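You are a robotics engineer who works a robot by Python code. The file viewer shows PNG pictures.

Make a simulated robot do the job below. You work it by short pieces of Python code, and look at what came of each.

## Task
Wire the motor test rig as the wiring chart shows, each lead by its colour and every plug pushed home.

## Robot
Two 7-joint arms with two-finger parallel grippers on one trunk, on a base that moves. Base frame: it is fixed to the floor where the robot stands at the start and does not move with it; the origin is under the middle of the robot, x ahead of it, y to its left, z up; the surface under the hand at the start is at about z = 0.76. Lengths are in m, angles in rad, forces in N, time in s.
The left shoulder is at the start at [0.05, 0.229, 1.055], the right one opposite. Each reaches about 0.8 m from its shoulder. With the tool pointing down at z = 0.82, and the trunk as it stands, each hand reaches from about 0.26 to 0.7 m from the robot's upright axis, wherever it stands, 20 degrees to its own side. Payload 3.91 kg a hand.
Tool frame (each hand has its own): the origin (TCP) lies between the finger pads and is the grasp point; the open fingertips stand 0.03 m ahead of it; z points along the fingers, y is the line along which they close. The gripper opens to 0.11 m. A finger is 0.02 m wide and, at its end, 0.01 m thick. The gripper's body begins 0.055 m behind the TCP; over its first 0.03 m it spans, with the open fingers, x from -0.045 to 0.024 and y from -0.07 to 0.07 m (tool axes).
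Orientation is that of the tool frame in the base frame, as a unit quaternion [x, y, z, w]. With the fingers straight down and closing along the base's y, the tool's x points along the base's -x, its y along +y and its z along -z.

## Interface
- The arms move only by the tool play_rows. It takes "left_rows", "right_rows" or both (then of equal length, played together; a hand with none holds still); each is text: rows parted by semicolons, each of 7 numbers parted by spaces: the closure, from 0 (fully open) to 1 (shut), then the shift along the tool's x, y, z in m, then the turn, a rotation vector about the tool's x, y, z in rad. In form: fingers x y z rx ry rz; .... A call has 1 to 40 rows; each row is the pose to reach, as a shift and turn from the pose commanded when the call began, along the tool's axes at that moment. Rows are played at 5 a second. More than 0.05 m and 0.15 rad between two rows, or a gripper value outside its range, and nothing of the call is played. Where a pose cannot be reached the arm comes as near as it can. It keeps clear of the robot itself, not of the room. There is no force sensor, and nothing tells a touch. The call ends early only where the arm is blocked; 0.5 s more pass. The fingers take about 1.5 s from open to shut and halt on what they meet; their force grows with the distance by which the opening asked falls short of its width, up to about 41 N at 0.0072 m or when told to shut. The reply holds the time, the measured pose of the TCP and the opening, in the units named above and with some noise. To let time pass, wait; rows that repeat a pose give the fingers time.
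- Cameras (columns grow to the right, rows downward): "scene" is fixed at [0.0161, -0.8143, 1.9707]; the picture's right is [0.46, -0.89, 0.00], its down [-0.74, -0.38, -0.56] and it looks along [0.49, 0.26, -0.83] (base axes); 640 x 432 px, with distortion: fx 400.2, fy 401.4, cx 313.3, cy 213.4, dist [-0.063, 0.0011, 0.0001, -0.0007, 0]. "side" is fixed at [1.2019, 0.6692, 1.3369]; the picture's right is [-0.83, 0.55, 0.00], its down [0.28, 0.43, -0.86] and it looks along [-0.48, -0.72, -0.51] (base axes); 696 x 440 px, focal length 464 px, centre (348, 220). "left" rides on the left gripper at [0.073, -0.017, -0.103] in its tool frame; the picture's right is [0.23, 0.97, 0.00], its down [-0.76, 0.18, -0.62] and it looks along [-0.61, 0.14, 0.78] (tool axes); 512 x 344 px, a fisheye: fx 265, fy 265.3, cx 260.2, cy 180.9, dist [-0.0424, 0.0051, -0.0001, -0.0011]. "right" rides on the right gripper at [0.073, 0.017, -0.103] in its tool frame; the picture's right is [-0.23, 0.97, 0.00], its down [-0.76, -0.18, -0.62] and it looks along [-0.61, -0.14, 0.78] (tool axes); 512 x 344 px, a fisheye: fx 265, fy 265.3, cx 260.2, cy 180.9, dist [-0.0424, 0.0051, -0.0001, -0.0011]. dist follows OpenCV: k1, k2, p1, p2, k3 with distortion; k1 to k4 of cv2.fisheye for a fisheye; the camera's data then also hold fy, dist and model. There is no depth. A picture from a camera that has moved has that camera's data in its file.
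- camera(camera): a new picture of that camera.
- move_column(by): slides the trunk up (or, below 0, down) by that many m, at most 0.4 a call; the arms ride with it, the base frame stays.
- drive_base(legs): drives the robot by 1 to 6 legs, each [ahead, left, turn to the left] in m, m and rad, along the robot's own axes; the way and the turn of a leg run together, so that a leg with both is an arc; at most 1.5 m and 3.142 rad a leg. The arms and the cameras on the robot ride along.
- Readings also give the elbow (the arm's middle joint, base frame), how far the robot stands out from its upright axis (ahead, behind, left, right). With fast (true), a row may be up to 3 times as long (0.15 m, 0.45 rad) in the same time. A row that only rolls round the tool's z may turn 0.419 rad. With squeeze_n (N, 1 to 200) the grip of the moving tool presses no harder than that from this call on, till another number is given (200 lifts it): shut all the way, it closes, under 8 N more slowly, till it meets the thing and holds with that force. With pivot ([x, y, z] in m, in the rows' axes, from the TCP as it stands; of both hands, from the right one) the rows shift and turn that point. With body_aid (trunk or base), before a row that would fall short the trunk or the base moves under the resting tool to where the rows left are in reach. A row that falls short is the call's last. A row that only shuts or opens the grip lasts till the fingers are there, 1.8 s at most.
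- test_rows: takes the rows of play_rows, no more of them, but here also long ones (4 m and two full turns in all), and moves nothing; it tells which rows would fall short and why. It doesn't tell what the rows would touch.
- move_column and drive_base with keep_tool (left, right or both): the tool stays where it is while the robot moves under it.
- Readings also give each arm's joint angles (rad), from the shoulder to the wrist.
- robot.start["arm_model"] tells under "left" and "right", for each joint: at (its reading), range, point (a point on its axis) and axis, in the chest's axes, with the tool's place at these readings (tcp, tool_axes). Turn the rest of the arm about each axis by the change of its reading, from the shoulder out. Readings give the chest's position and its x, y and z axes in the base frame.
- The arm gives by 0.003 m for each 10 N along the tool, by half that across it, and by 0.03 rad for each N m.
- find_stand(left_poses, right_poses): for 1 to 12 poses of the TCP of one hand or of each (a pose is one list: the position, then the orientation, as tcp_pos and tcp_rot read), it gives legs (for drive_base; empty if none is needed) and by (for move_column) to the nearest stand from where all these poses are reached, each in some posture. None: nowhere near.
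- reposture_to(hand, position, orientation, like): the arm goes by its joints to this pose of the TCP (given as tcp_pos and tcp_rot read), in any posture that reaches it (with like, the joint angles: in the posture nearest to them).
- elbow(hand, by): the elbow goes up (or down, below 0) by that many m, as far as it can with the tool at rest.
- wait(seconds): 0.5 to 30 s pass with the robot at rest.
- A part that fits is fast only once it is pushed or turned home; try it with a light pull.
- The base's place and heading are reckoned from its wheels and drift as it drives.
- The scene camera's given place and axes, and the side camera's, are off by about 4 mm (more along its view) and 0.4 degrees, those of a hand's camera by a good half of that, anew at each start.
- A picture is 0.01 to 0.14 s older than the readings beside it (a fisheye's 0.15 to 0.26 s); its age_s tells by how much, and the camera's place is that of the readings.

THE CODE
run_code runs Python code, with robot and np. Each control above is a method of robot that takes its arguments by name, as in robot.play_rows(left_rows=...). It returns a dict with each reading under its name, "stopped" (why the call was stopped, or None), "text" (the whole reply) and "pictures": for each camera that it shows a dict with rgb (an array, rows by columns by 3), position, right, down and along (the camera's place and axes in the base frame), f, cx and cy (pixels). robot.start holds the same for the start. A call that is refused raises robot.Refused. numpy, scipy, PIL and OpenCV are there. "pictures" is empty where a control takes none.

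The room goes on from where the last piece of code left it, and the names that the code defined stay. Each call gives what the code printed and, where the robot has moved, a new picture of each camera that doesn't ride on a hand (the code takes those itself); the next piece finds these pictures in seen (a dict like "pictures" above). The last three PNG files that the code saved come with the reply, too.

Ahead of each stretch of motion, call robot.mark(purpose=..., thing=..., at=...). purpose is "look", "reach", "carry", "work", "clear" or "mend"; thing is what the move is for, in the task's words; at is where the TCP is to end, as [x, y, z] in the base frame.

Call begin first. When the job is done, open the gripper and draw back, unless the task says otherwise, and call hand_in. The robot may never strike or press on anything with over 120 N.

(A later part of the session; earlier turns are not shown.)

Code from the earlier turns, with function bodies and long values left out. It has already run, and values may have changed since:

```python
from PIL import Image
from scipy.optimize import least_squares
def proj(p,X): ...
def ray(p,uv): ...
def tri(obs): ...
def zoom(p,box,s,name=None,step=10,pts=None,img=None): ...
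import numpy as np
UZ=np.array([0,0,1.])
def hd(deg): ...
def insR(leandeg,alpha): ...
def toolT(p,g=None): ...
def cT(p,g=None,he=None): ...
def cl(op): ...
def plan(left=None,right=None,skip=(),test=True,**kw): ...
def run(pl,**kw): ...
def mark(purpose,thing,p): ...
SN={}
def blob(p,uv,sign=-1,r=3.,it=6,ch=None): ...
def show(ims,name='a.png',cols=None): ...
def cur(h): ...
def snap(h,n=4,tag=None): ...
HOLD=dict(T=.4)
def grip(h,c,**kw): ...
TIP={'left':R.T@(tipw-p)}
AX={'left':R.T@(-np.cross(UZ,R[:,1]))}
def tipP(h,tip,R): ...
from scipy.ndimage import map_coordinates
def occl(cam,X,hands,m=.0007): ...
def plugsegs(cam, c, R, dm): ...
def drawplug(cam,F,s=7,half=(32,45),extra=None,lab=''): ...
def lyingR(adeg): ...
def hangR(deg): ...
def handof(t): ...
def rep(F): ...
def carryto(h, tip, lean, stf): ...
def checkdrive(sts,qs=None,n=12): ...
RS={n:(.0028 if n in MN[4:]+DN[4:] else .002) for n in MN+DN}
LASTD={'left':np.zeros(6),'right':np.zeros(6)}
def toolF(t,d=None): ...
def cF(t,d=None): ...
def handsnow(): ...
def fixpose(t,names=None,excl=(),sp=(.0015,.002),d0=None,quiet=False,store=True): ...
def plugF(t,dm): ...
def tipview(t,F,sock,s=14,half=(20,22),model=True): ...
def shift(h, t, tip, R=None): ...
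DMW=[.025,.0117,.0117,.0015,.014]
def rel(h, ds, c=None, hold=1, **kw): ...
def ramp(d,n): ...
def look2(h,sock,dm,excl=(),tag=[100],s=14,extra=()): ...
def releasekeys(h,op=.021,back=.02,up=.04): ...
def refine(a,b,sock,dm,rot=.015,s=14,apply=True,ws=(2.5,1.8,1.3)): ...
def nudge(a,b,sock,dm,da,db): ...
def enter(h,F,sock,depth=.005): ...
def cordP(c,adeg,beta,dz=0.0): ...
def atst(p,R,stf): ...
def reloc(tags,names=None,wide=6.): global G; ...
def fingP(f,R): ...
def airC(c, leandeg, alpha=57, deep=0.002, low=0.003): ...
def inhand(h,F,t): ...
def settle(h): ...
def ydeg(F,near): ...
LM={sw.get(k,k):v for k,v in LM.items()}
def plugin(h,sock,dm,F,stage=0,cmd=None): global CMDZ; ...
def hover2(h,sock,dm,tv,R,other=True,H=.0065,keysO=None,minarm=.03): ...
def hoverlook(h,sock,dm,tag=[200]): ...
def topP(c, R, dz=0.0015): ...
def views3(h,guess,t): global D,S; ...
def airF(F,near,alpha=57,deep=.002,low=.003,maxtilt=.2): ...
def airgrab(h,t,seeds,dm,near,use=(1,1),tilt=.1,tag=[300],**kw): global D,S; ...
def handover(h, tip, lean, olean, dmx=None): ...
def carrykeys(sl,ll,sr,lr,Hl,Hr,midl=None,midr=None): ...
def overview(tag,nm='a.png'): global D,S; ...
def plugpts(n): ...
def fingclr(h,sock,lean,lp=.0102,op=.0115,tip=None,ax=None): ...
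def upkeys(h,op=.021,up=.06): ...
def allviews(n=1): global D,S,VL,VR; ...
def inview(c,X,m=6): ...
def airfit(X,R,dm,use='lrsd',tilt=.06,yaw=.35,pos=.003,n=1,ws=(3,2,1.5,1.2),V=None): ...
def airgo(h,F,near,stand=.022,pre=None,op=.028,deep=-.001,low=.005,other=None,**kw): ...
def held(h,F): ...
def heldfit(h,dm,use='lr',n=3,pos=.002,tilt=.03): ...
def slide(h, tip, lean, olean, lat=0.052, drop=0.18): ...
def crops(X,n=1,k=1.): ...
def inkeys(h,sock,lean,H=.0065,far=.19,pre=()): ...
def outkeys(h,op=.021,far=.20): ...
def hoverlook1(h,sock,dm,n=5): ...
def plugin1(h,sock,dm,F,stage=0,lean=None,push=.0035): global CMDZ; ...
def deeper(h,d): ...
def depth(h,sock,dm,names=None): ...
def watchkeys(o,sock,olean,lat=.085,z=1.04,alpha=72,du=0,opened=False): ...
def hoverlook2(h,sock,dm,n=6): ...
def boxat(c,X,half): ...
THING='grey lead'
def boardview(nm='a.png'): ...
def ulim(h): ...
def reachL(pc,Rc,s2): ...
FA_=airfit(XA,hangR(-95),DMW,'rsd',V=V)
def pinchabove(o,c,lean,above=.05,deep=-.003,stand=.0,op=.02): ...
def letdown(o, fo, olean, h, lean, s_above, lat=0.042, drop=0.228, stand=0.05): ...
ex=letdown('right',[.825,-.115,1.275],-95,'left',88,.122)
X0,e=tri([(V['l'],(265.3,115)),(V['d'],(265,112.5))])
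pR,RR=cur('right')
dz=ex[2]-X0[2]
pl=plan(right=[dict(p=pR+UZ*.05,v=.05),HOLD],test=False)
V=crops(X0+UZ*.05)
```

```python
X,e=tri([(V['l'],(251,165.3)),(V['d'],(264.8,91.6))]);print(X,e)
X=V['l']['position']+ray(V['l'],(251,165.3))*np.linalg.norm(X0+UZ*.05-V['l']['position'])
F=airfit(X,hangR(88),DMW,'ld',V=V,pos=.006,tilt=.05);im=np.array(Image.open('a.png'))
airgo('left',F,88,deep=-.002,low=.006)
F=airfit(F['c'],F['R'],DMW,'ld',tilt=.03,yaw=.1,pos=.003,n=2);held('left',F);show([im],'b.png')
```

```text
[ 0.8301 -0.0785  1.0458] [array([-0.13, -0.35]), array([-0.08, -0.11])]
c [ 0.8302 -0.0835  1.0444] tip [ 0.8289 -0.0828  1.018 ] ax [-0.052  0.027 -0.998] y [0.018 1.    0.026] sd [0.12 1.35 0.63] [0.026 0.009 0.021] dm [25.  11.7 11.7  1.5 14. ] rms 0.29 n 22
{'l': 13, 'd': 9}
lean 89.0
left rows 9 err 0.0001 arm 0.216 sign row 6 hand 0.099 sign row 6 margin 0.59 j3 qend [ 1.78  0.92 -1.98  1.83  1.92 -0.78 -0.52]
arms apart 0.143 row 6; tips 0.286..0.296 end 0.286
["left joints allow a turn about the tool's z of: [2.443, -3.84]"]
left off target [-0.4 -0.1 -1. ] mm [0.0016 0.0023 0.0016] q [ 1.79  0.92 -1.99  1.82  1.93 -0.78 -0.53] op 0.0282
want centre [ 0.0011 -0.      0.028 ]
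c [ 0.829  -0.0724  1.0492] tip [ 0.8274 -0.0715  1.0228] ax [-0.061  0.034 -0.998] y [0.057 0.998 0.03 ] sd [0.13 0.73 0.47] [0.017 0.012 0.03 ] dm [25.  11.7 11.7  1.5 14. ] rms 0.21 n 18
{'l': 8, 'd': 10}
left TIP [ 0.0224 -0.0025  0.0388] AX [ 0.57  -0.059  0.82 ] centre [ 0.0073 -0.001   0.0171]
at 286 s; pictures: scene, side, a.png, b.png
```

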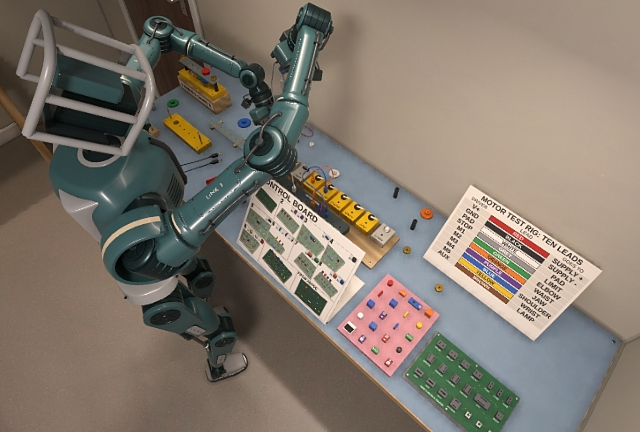

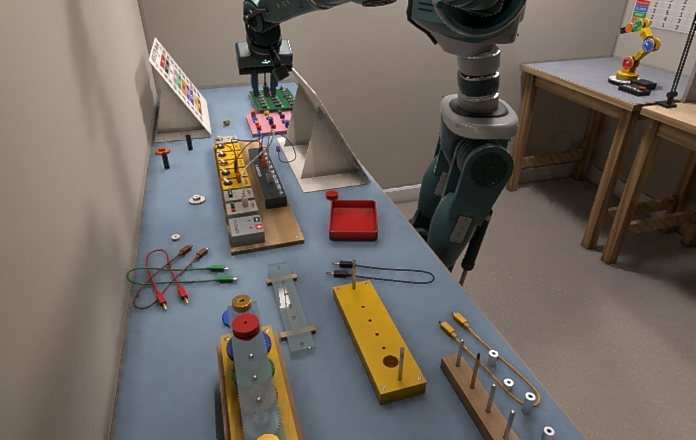

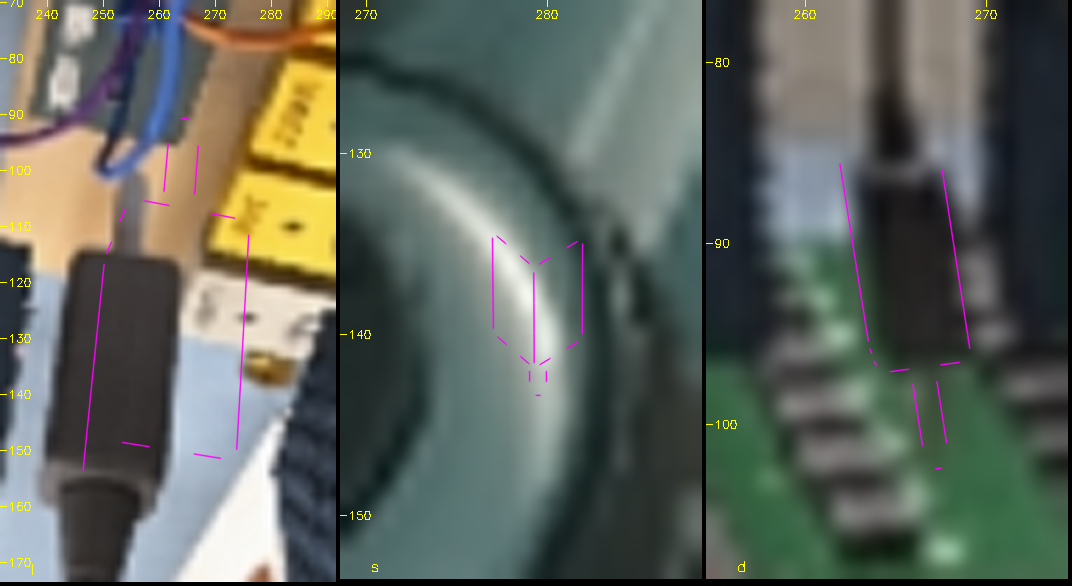

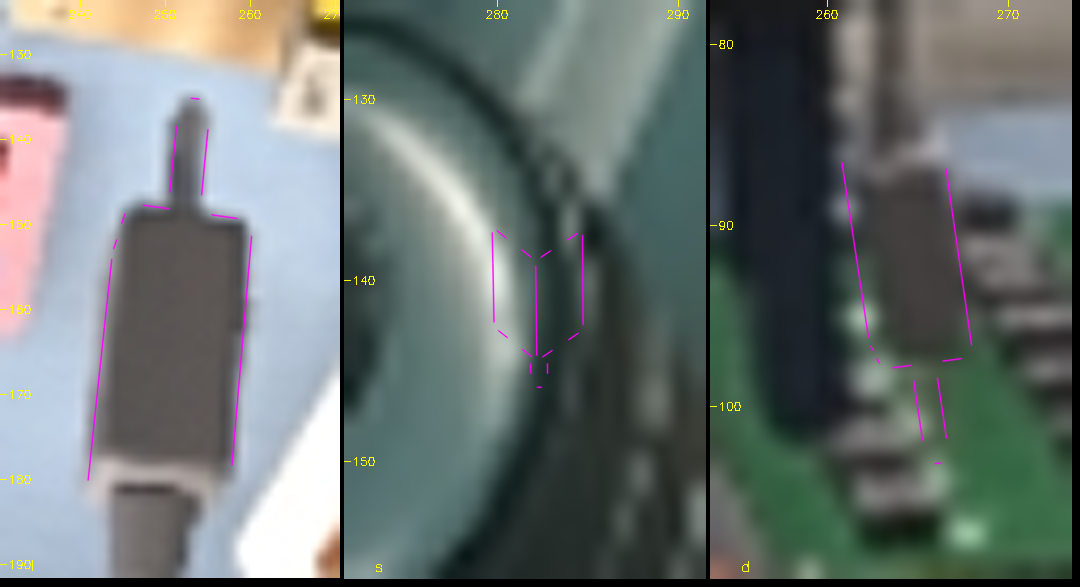

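```python
Xp=np.array([0.8302,-0.0835,1.0444])
def seedfit(h,dm,Xp,Rp,span=.008):
    # monocular refit with a coarse search over sideways offsets
    t=VL if h=='left' else VR;c=cT(t);best_=None
    for a in np.arange(-span,span+1e-6,.002):
      for b in(-.003,0,.003):
        X=Xp+c['right']*a+c['down']*b;img=c['rgb'].astype(float);sc=0
        for A,B,kind in plugsegs(c,X,Rp,dm):
            uv=proj(c,X+np.linspace(A,B,5)@Rp.T);t_=uv[-1]-uv[0];n=np.array([-t_[1],t_[0]])/max(np.linalg.norm(t_),1e-6)
            g_=[np.linalg.norm(np.stack([map_coordinates(img[...,k],(uv+n*(s+1.2)).T[::-1],order=1)-map_coordinates(img[...,k],(uv+n*(s-1.2)).T[::-1],order=1) for k in range(3)]).mean(1)) for s in(-1.5,0,1.5)]
            sc+=min(max(g_),60)
        if best_ is None or sc>best_[0]: best_=(sc,X)
    return best_[1]
for i in range(3):
    V=allviews(1);X=seedfit('left',DMW,Xp,hangR(89));F=airfit(X,hangR(89),DMW,'l',V=V,pos=.004,tilt=.04,yaw=.1,ws=(2.5,1.8,1.3));held('left',F)
```

```text
c [ 0.8255 -0.0876  1.0458] tip [ 0.8241 -0.0876  1.0193] ax [-0.051  0.003 -0.999] y [-0.027  1.     0.004] sd [0.12 1.48 0.89] [0.018 0.006 0.017] dm [25.  11.7 11.7  1.5 14. ] rms 0.09 n 15
{'l': 15}
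left TIP [ 0.0107 -0.0055  0.0504] AX [ 0.544 -0.049  0.837] centre [-0.0037 -0.0042  0.0283]
c [ 0.8255 -0.0875  1.0459] tip [ 0.8241 -0.0874  1.0194] ax [-0.051  0.002 -0.999] y [-0.027  1.     0.004] sd [0.12 1.48 0.89] [0.018 0.006 0.017] dm [25.  11.7 11.7  1.5 14. ] rms 0.09 n 15
{'l': 15}
left TIP [ 0.0108 -0.0055  0.0503] AX [ 0.544 -0.048  0.838] centre [-0.0036 -0.0042  0.0281]
c [ 0.8255 -0.0875  1.0459] tip [ 0.8241 -0.0875  1.0194] ax [-0.051  0.002 -0.999] y [-0.027  1.     0.004] sd [0.12 1.48 0.89] [0.018 0.006 0.017] dm [25.  11.7 11.7  1.5 14. ] rms 0.09 n 15
{'l': 15}
left TIP [ 0.0108 -0.0055  0.0503] AX [ 0.544 -0.049  0.838] centre [-0.0036 -0.0042  0.0281]
at 286 s; pictures: a.png
```

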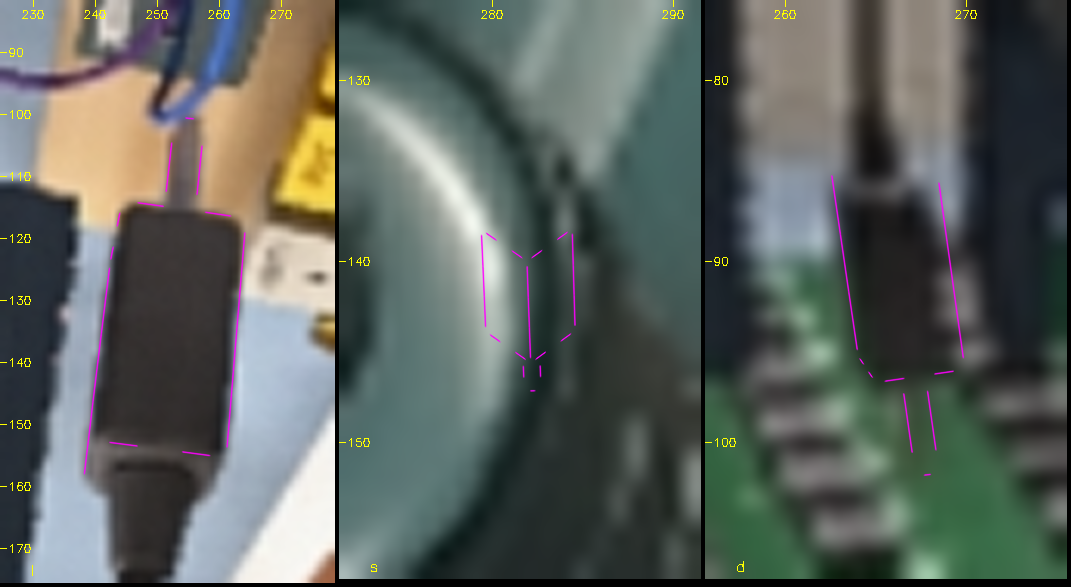

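```python
def centre(h,F,want=(.001,0,.028)):
    t=VL if h=='left' else VR;p,R=toolT(SN[t]);d=F['c']-(p+R@np.array(want));print('shift',(d*1e3).round(1))
    rel(h,ramp(d,2),c=cl(.02),hold=1)
centre('left',F)
grip('left',1.0)
V=allviews(2);TIP['left']=np.array([.001,0,.028])+np.array([.544,0,.838])*.0265;AX['left']=np.array([.544,0,.839]);F0=plugF(VL,DMW)
X=seedfit('left',DMW,F0['c'],F0['R'],.002);F=airfit(X,F0['R'],DMW,'ld',V=V,pos=.003,tilt=.03,yaw=.01,ws=(2.5,1.8,1.3));held('left',F);settle('left')
for l in range(75,111,5): print(l,fingclr('left','STOP',l,lp=.014))
```

```text
shift [-4.3 -3.9  2.4]
left moved [-1.  -2.4  4.1] asked [-4.3 -3.9  2.4] op 0.0202 t 287.0
left opening 0.0106 t 287.8
c [ 0.8285 -0.0923  1.0477] tip [ 0.8284 -0.0926  1.0212] ax [-0.004 -0.011 -1.   ] y [-0.016 -1.     0.011] sd [0.14 0.79 0.47] [0.013 0.008 0.01 ] dm [25.  11.7 11.7  1.5 14. ] rms 0.18 n 17
{'l': 9, 'd': 8}
left TIP [ 0.0099 -0.0003  0.0535] AX [ 0.533 -0.002  0.846] centre [-0.0042 -0.0002  0.0311]
75 (-3.0, 'PAD', 0.036)
80 (-1.4, 'PAD', 0.036)
85 (0.2, 'PAD', 0.036)
90 (2.2, 'PAD', 0.025)
95 (0.0, 'PAD', 0.036)
100 (-1.8, 'PAD', 0.036)
105 (-3.1, 'PAD', 0.036)
110 (-3.9, 'PAD', 0.036)
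at 288 s; pictures: scene, side, a.png
```

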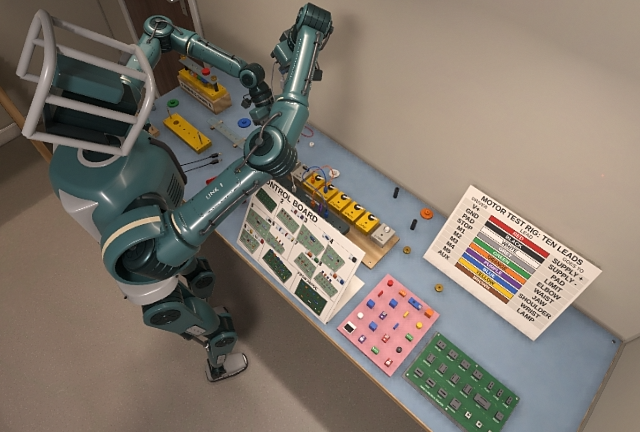

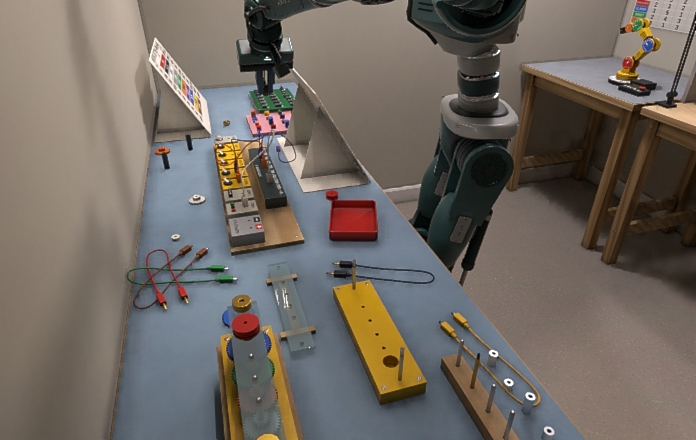

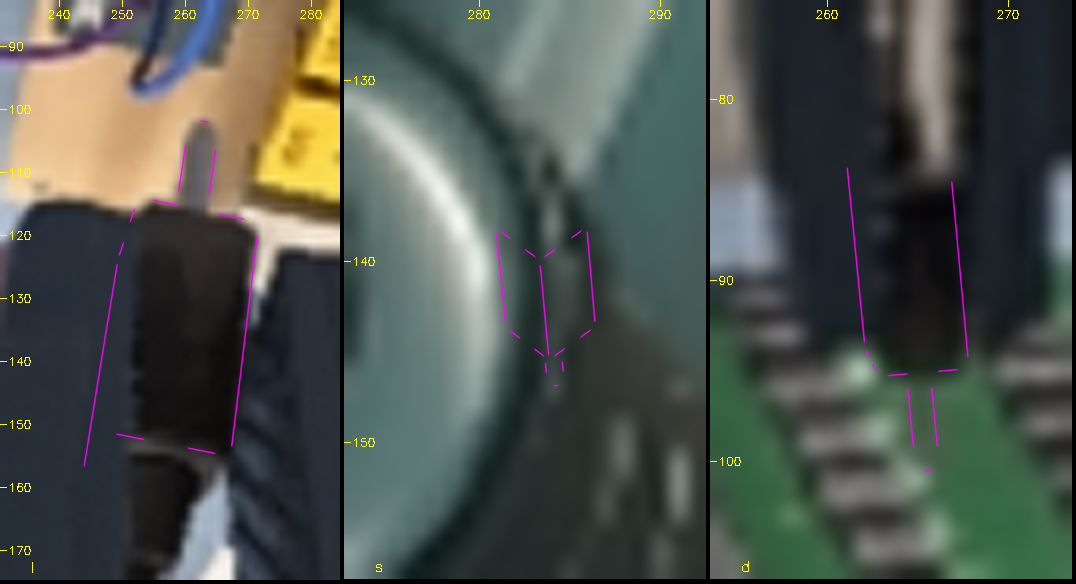

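```python
Ro=insR(-95,70)
kl,RL_=inkeys('left','limit',98,far=.18,pre=[dict(T=.5)])
kr=[dict(p=fingP([.855,-.135,1.085],Ro),R=Ro,v=.13)]
pl=plan(left=kl,right=kr,test=False,skip=('knobs',))
assert min(pl[h]['ck']['arm'] for h in pl)>.03 and max(pl[h]['ck']['err'] for h in pl)<.002
mark('carry',THING,tipP('left',LM['limit'],RL_));run(pl)
snap('left',3,'L55');snap('right',3,'R55');reloc(['L55','R55'])
a,b,F=hoverlook2('left','limit',DMW)
```

```text
left rows 23 err 0.0002 arm 0.146 knobs row 19 hand 0.044 mods row 20 margin 0.55 j3 qend [ 1.29  0.68 -1.96  1.22  2.08 -0.52 -0.9 ]
right rows 23 err 0.0000 arm 0.218 sign row 11 hand 0.145 sign row 12 margin 0.36 j2 qend [ 1.69 -0.04 -1.73  0.91  2.04 -1.3  -0.94]
arms apart 0.118 row 3; tips 0.194..0.281 end 0.266
["left joints allow a turn about the tool's z of: [2.094, -4.363]", "right joints allow a turn about the tool's z of: [4.189, -2.094]"]
left off target [-0.8 -1.6  0.8] mm [-0.0044 -0.0026 -0.0023] q [ 1.27  0.68 -1.94  1.22  2.06 -0.52 -0.9 ] op 0.0106
right off target [-1.5  1.  -1.9] mm [ 0.0042 -0.0002  0.0047] q [ 1.68 -0.04 -1.73  0.92  2.04 -1.29 -0.94] op 0.0022
reloc moved [ 1.4  0.9 -0.1] n 4 res [1.4 0.  0.6 2. ]
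L428 fix [-0.1 -0.5 -0.5  0.6 -0.1  1. ] {'V+': 0.15, 'GND': 0.34}
L428 socket seen - marked px [0.82 0.59] pk 78 at [264.  92.]
R428 fix [0. 0. 0. 0. 0. 0.] {}
R428 socket seen - marked px [1.25 1.47] pk 35 at [221.  35.]
tip-socket mm [ 0.61 -1.43  6.88] ax [ 0.003 -0.004 -1.   ] arm clr [0.146, 0.217]
at 293 s; pictures: scene, side, a.png, b.png
```

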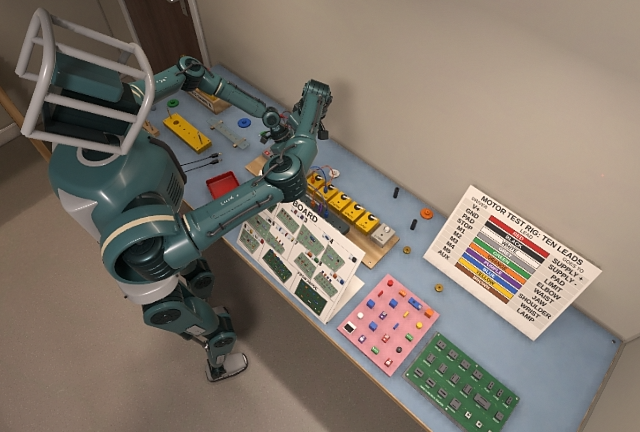

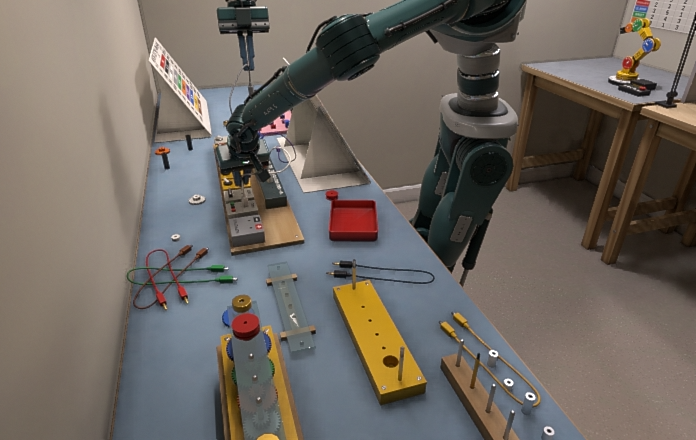

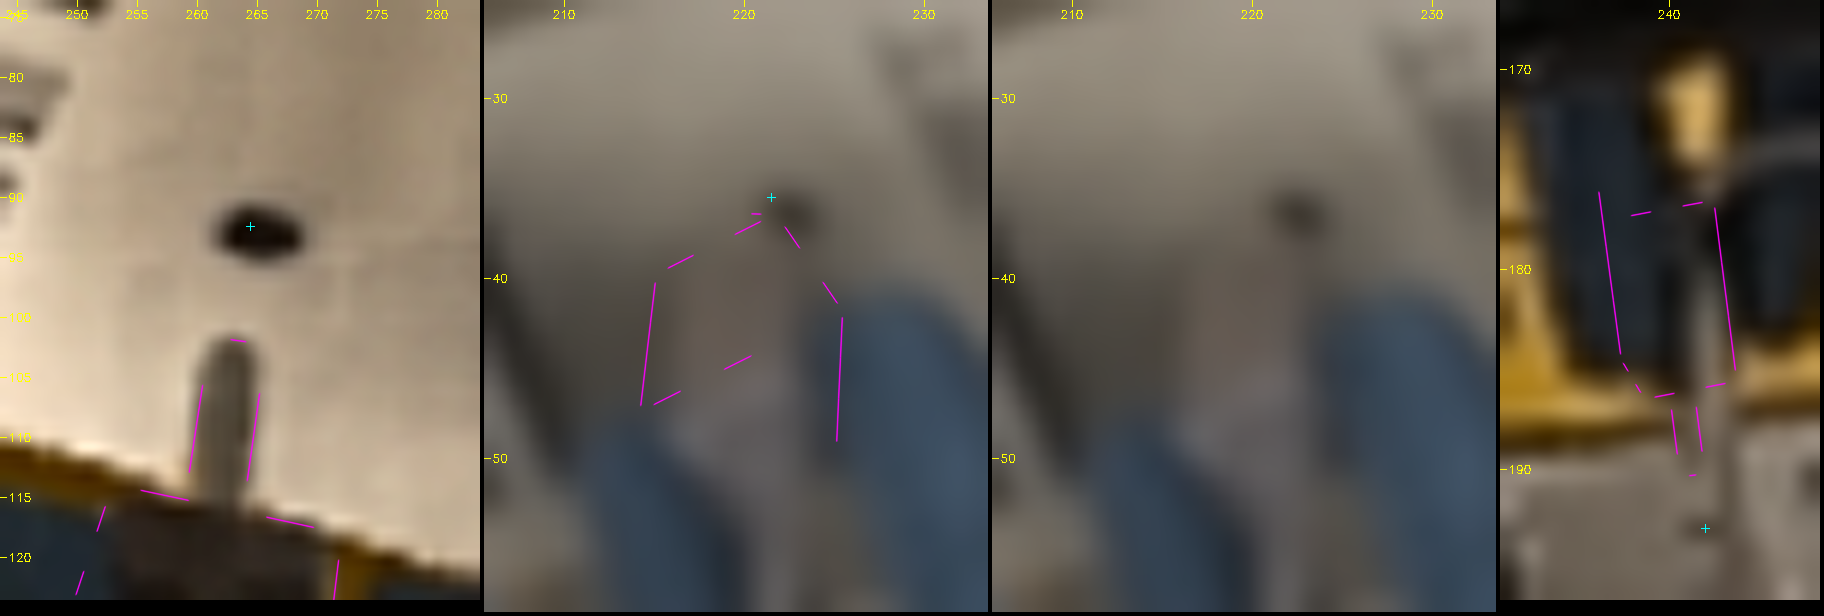

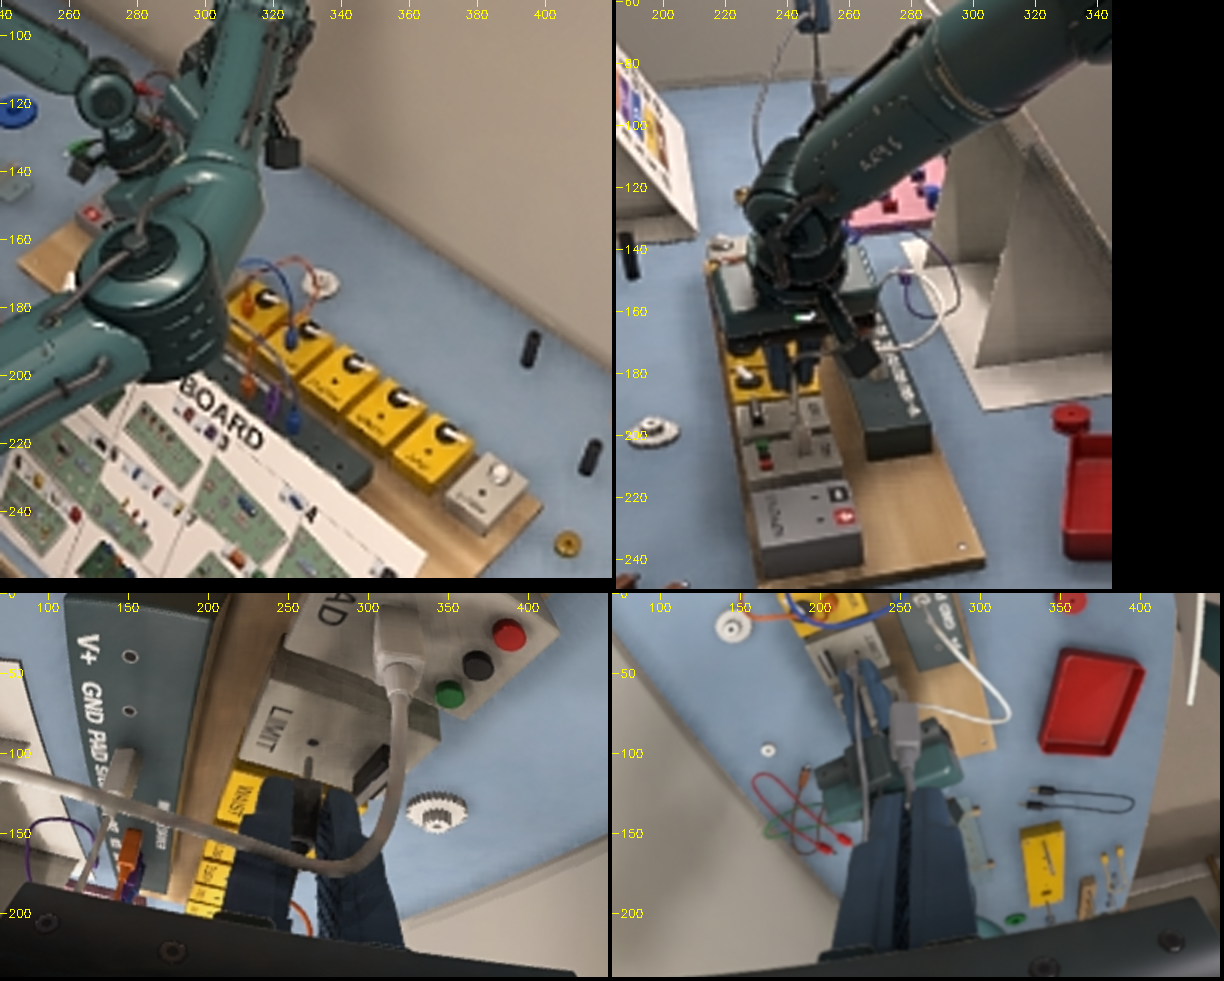

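```python
def fixsock(t,sock,uv=None,extra={},sp=(.0015,.002)):
    p=SN[t];c=cF(t);u=proj(c,LM[sock]) if uv is None else np.array(uv,float);r=np.linalg.norm(proj(c,LM[sock]+[RS[sock],0,0])-proj(c,LM[sock]))
    bb,pk=blob(c,u,-1,r+1.0);ob=dict(p.get('ob',{}));ob[sock]=(bb if bb is not None and np.linalg.norm(bb-u)<2.2 else u,.1)
    for n,v in extra.items(): ob[n]=(np.array(v,float),.25)
    X=np.array([LM[n] for n in ob]);U=np.array([ob[n][0] for n in ob]);sg=np.array([ob[n][1] for n in ob])[:,None]
    f=lambda x:np.r_[((proj(cF(t,x),X)-U)/sg).ravel(),x[:3]/sp[0],x[3:]/sp[1]]
    p['dp']=least_squares(f,p['dp'],x_scale=.001).x;LASTD[p['h']]=p['dp'].copy();print(t,(p['dp']*1e3).round(1),{n:(proj(cF(t),LM[n])-ob[n][0]).round(2).tolist() for n in ob})
def stretch(c,box,g=1.):
    a=c['rgb'][box[1]:box[3],box[0]:box[2]].astype(float);lo,hi=np.percentile(a,1),np.percentile(a,99);c=dict(c);c['rgb']=(np.clip((c['rgb']-lo*.85)/(hi-lo*.85),0,1)**g*245).astype(np.uint8);return c
def both2(a,b,F,sock,g=1.):
    bx=boxat(cF(b),F['c']+F['ax']*.006,(13,15));cb=stretch(cF(b),bx,g)
    show([tipview(a,F,sock,12,(20,25)),drawplug(cb,F,20,(13,15),extra=LM[sock]),zoom(cb,bx,20,None,10)]);print('tip-socket',((F['tip']-LM[sock])*1e3).round(2))
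fixsock(a,'limit');fixsock(b,'limit',(222.6,36.5));F=plugF(a,DMW);both2(a,b,F,'limit')
```

```text
L428 [-0.4 -1.4 -1.6  0.2  0.7  2.4] {'V+': [-0.18, -0.04], 'GND': [0.24, 0.09], 'limit': [-0.01, -0.03]}
R428 [ 0.9 -2.3 -0.8 -1.3 -0.4 -0.3] {'limit': [-0.01, -0.01]}
tip-socket [ 0.3  -2.37  5.86]
at 293 s; pictures: a.png
```

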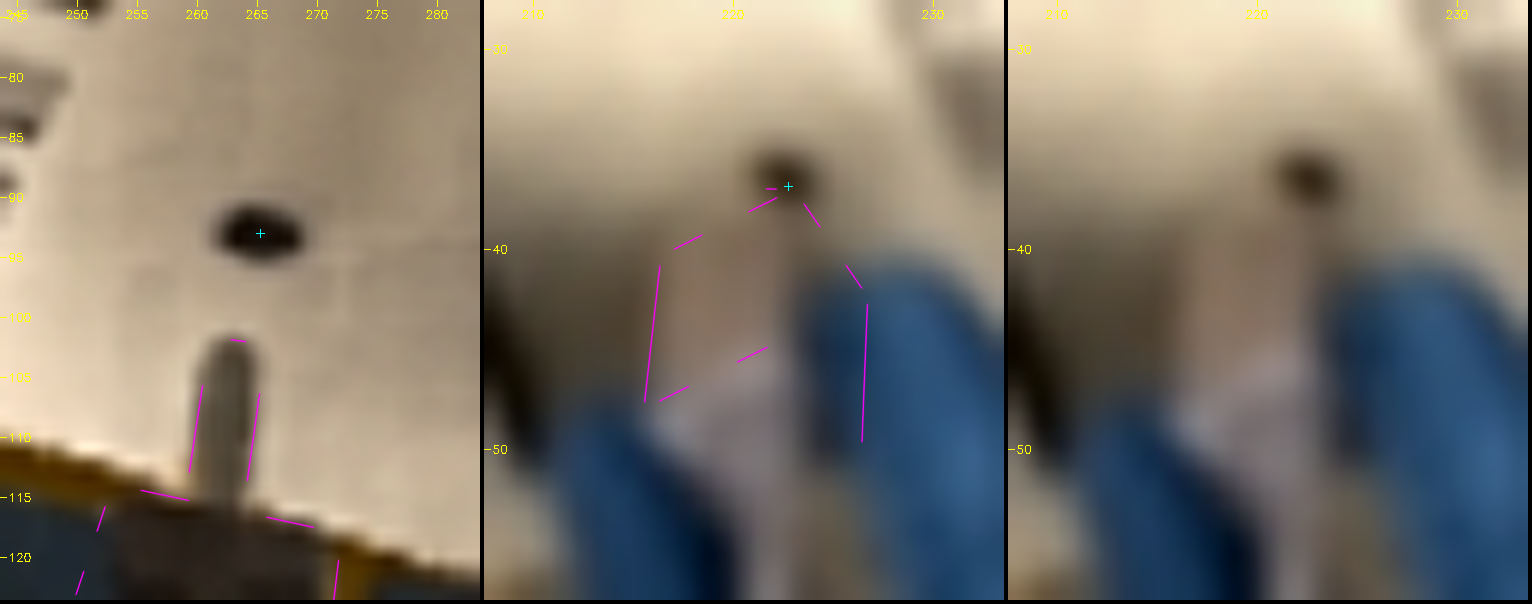

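```python
F=nudge(a,b,'limit',DMW,(-0.1,0),(0.1,0.15))
a,F,ok=plugin1('left','limit',DMW,F)
```

```text
shift [-0.1   0.22  0.18] [array([0.03, 0.02]), array([ 0.01, -0.01])] tip-socket [ 0.2  -2.15  6.03]
left moved [  0.7   3.6 -11.1] asked [ -0.2   2.1 -11.5] op 0.0106 t 294.0
L429 fix [-1.4 -1.9  0.3  1.1  0.2  1.4] {'V+': 0.08, 'GND': 0.05, 'M1': 0.25}
entered tip-socket mm [ 0.12  0.96 -3.2 ] ax [ 0.005 -0.005 -1.   ]
left moved [ -0.1  -2.3 -11.1] asked [ -0.1  -0.5 -14.3] op 0.0106 t 295.3
L430 fix [-1.2 -0.4  0.8  0.1  0.2 -0.1] {'V+': 0.03, 'GND': 0.05, 'M1': 0.2}
home tip-socket mm [  0.04  -0.06 -13.74] ax [ 0.002 -0.009 -1.   ]
left moved [-0.  -0.3  0.2] asked [0.  0.  7.8] op 0.0106 t 296.8
L431 fix [-1.1 -0.3  0.9  0.5  0.2  0.5] {'V+': 0.06, 'GND': 0.07, 'M1': 0.23}
pulled tip-socket mm [  0.07   0.13 -13.56] ax [ 0.001 -0.    -1.   ]
HOLDS
at 297 s; pictures: scene, side, a.png
```

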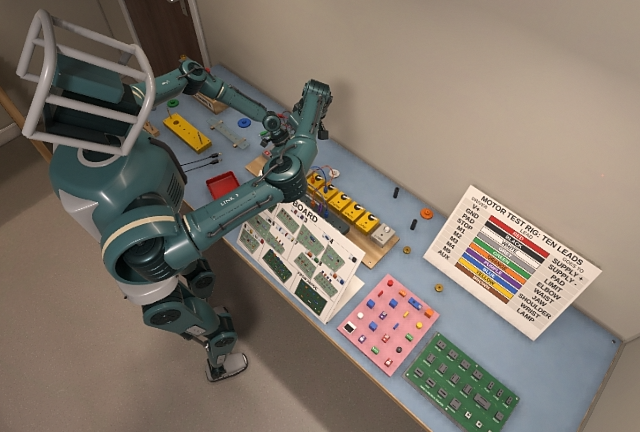

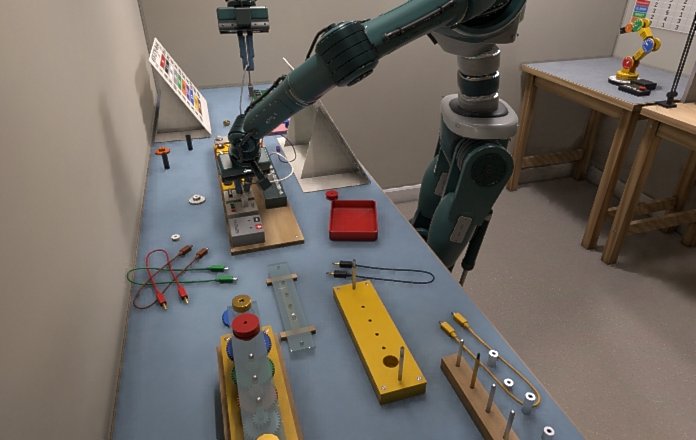

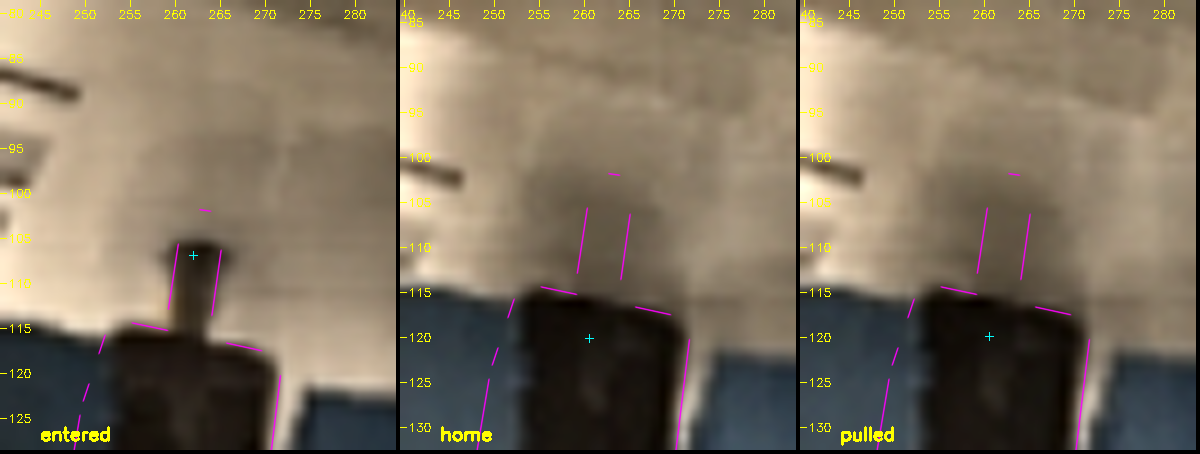

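```python
def tosecond(h,lean,fo,olean,far=.19,oalpha=57,drop=.047):
    o='right' if h=='left' else 'left';fo=np.array(fo,float);X=fo-UZ*drop;Ro=insR(olean,oalpha);pa,Ra=airC(X,lean,deep=-.001,low=.005)
    k={h:outkeys(h,far=far)+[dict(p=pa+hd(lean)*.06,R=Ra,c=cl(.034),v=.1),HOLD],o:[dict(T=1.2),dict(p=fingP(fo,Ro),R=Ro,v=.04,w=.25)]}
    pl=plan(**k,test=False,skip=('knobs',));assert max(pl[x]['ck']['err'] for x in pl)<.002
    mark('reach',THING+', second plug',pa);run(pl);V=crops(X);boardview('b.png');return V,X
V,X=tosecond('left',90,[.84,-.115,1.075],-92)
```

```text
left rows 23 err 0.0002 arm 0.125 knobs row 2 hand 0.023 mods row 3 margin 0.53 j3 qend [ 1.77  0.99 -2.03  1.82  1.94 -0.76 -0.61]
right rows 23 err 0.0002 arm 0.190 sign row 13 hand 0.119 sign row 13 margin 0.37 j2 qend [ 1.59  0.08 -1.64  1.06  2.1  -1.18 -1.01]
arms apart 0.079 row 20; tips 0.081..0.285 end 0.081
["left joints allow a turn about the tool's z of: [2.443, -3.84]", "right joints allow a turn about the tool's z of: [4.189, -1.92]"]
left off target [-2.3  2.1  2.8] mm [ 0.0005 -0.0055  0.0029] q [ 1.73  1.01 -1.97  1.83  1.9  -0.78 -0.58] op 0.0337
right off target [0.4 0.3 0.4] mm [-0.0071  0.0033 -0.002 ] q [ 1.58  0.08 -1.65  1.06  2.1  -1.18 -1.01] op 0.0022
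at 303 s; pictures: scene, side, a.png, b.png
```

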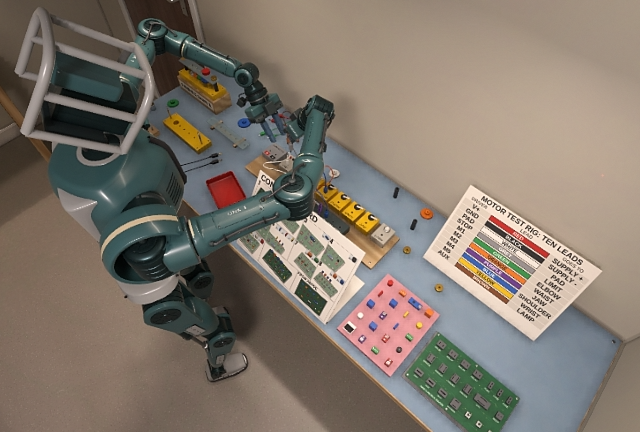

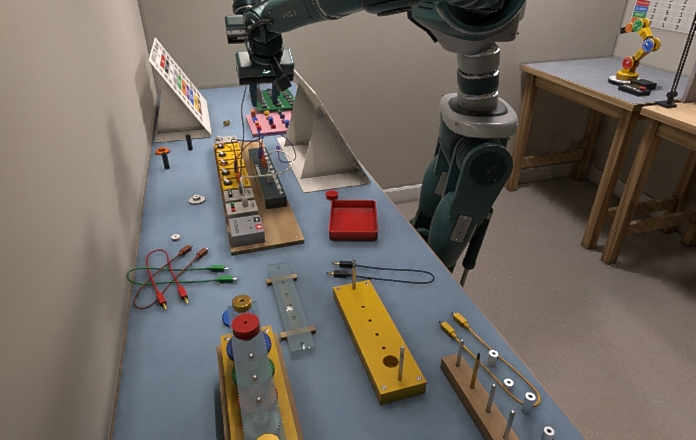

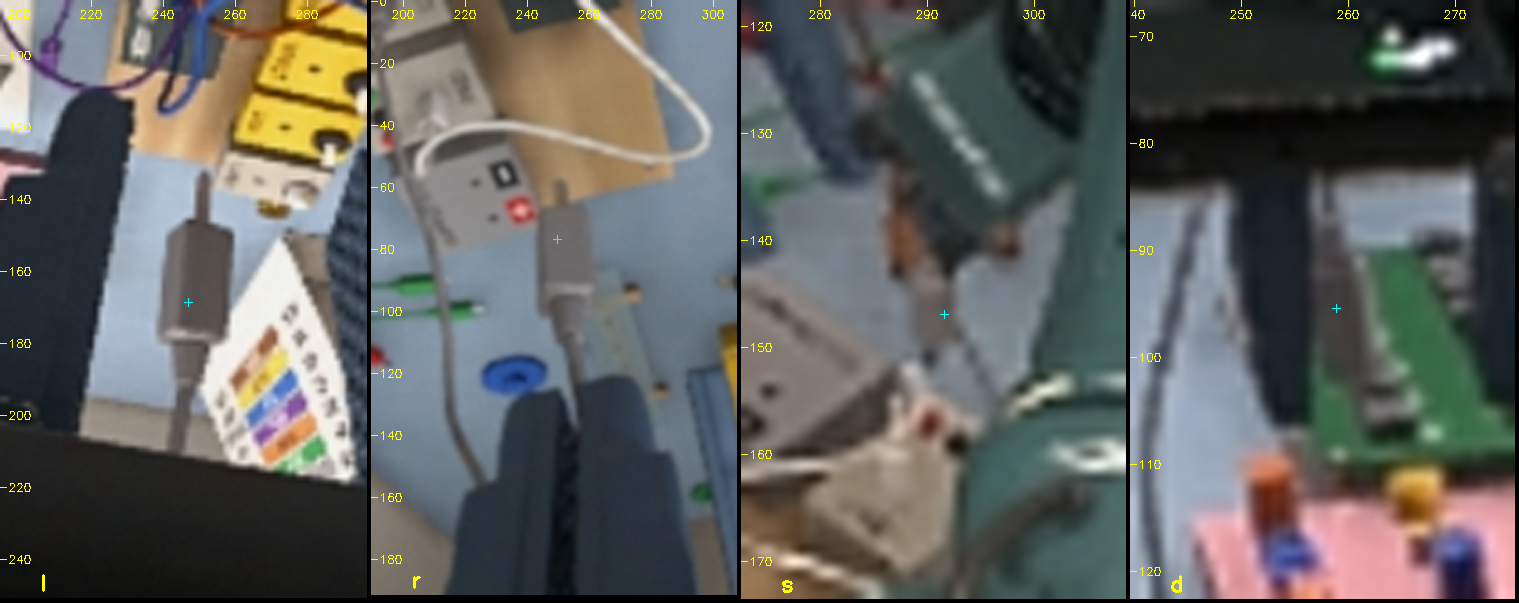

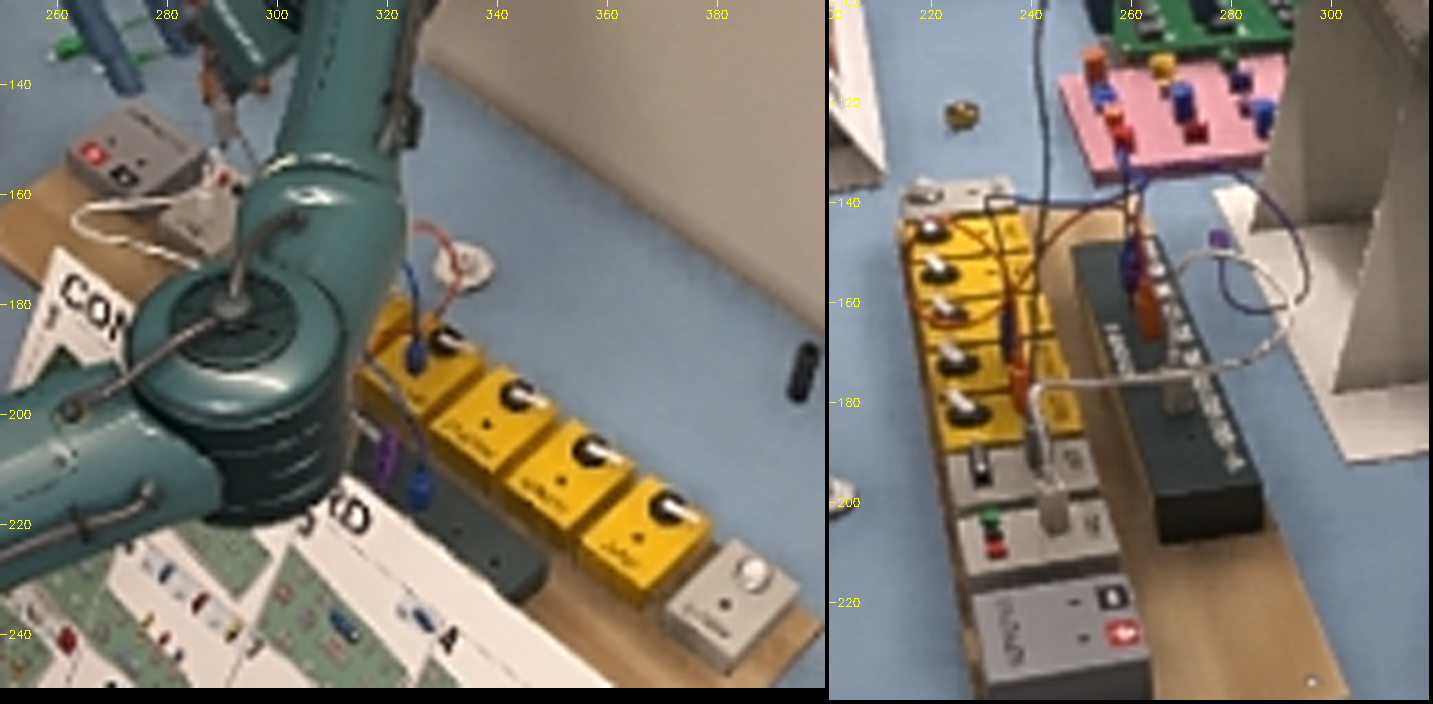

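```python
X,e=tri([(V['l'],(249.7,163)),(V['r'],(252.3,82))]);print(X,e)
Fs=[airfit(X,hangR(y),DMW,'lr',V=V,yaw=.3) for y in(65,115)]
F=min(Fs,key=lambda F:F['rms']);F=airfit(F['c'],F['R'],DMW,'lr',V=V,yaw=.3);print(ydeg(F,90))
```

```text
[ 0.8404 -0.1069  1.0263] [array([-0.3 , -0.12]), array([-0.33,  0.14])]
c [ 0.8404 -0.1075  1.0271] tip [ 0.8384 -0.1059  1.0008] ax [-0.075  0.06  -0.995] y [0.233 0.972 0.041] sd [0.05 0.18 0.12] [0.011 0.006 0.014] dm [25.  11.7 11.7  1.5 14. ] rms 0.19 n 29
{'l': 16, 'r': 13}
c [ 0.8404 -0.1071  1.0275] tip [ 0.8385 -0.1063  1.0011] ax [-0.074  0.031 -0.997] y [-0.462  0.884  0.062] sd [0.07 0.17 0.12] [0.011 0.007 0.022] dm [25.  11.7 11.7  1.5 14. ] rms 0.17 n 23
{'l': 13, 'r': 10}
c [ 0.8404 -0.1072  1.0275] tip [ 0.8385 -0.1063  1.0011] ax [-0.074  0.033 -0.997] y [-0.469  0.881  0.064] sd [0.07 0.17 0.11] [0.011 0.007 0.023] dm [25.  11.7 11.7  1.5 14. ] rms 0.18 n 23
{'l': 13, 'r': 10}
118.00866798553152
at 303 s; pictures: a.png
```

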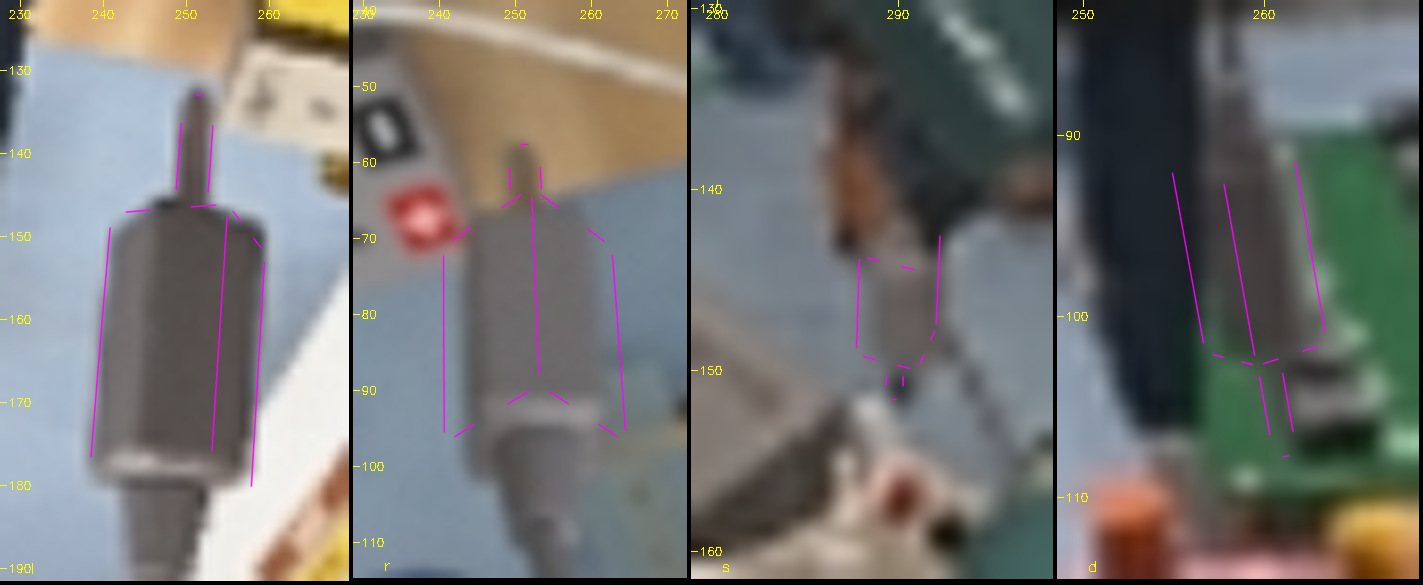

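```python
F=airfit(Fs[0]['c'],Fs[0]['R'],DMW,'lr',V=V,yaw=.1);im=np.array(Image.open('a.png'))
airgo('left',F,90,deep=-.001,low=.006)
V=allviews(2);F=airfit(F['c'],F['R'],DMW,'lr',tilt=.03,yaw=.05,pos=.002,V=V);held('left',F);show([im],'b.png')
```

```text
c [ 0.8403 -0.1075  1.0272] tip [ 0.8384 -0.1058  1.0008] ax [-0.074  0.061 -0.995] y [0.224 0.974 0.043] sd [0.06 0.19 0.12] [0.012 0.006 0.014] dm [25.  11.7 11.7  1.5 14. ] rms 0.19 n 29
{'l': 16, 'r': 13}
lean 77.0
left rows 10 err 0.0002 arm 0.208 sign row 6 hand 0.102 sign row 7 margin 0.60 j3 qend [ 1.68  0.78 -1.91  1.63  2.02 -0.9  -0.81]
arms apart 0.025 row 7; tips 0.051..0.080 end 0.051
["left joints allow a turn about the tool's z of: [2.269, -4.189]"]
left off target [-0.4 -0.6 -1.2] mm [0.0012 0.0032 0.0031] q [ 1.69  0.78 -1.92  1.63  2.03 -0.89 -0.8 ] op 0.0284
want centre [ 0.0003 -0.      0.0286]
c [ 0.8399 -0.1077  1.0287] tip [ 0.8384 -0.1064  1.0023] ax [-0.054  0.051 -0.997] y [0.261 0.965 0.035] sd [0.07 0.18 0.14] [0.015 0.007 0.016] dm [25.  11.7 11.7  1.5 14. ] rms 0.24 n 16
{'l': 9, 'r': 7}
left TIP [ 0.0134 -0.0018  0.0484] AX [ 0.539 -0.061  0.84 ] centre [-0.0009 -0.0001  0.0261]
at 305 s; pictures: scene, side, a.png, b.png
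```

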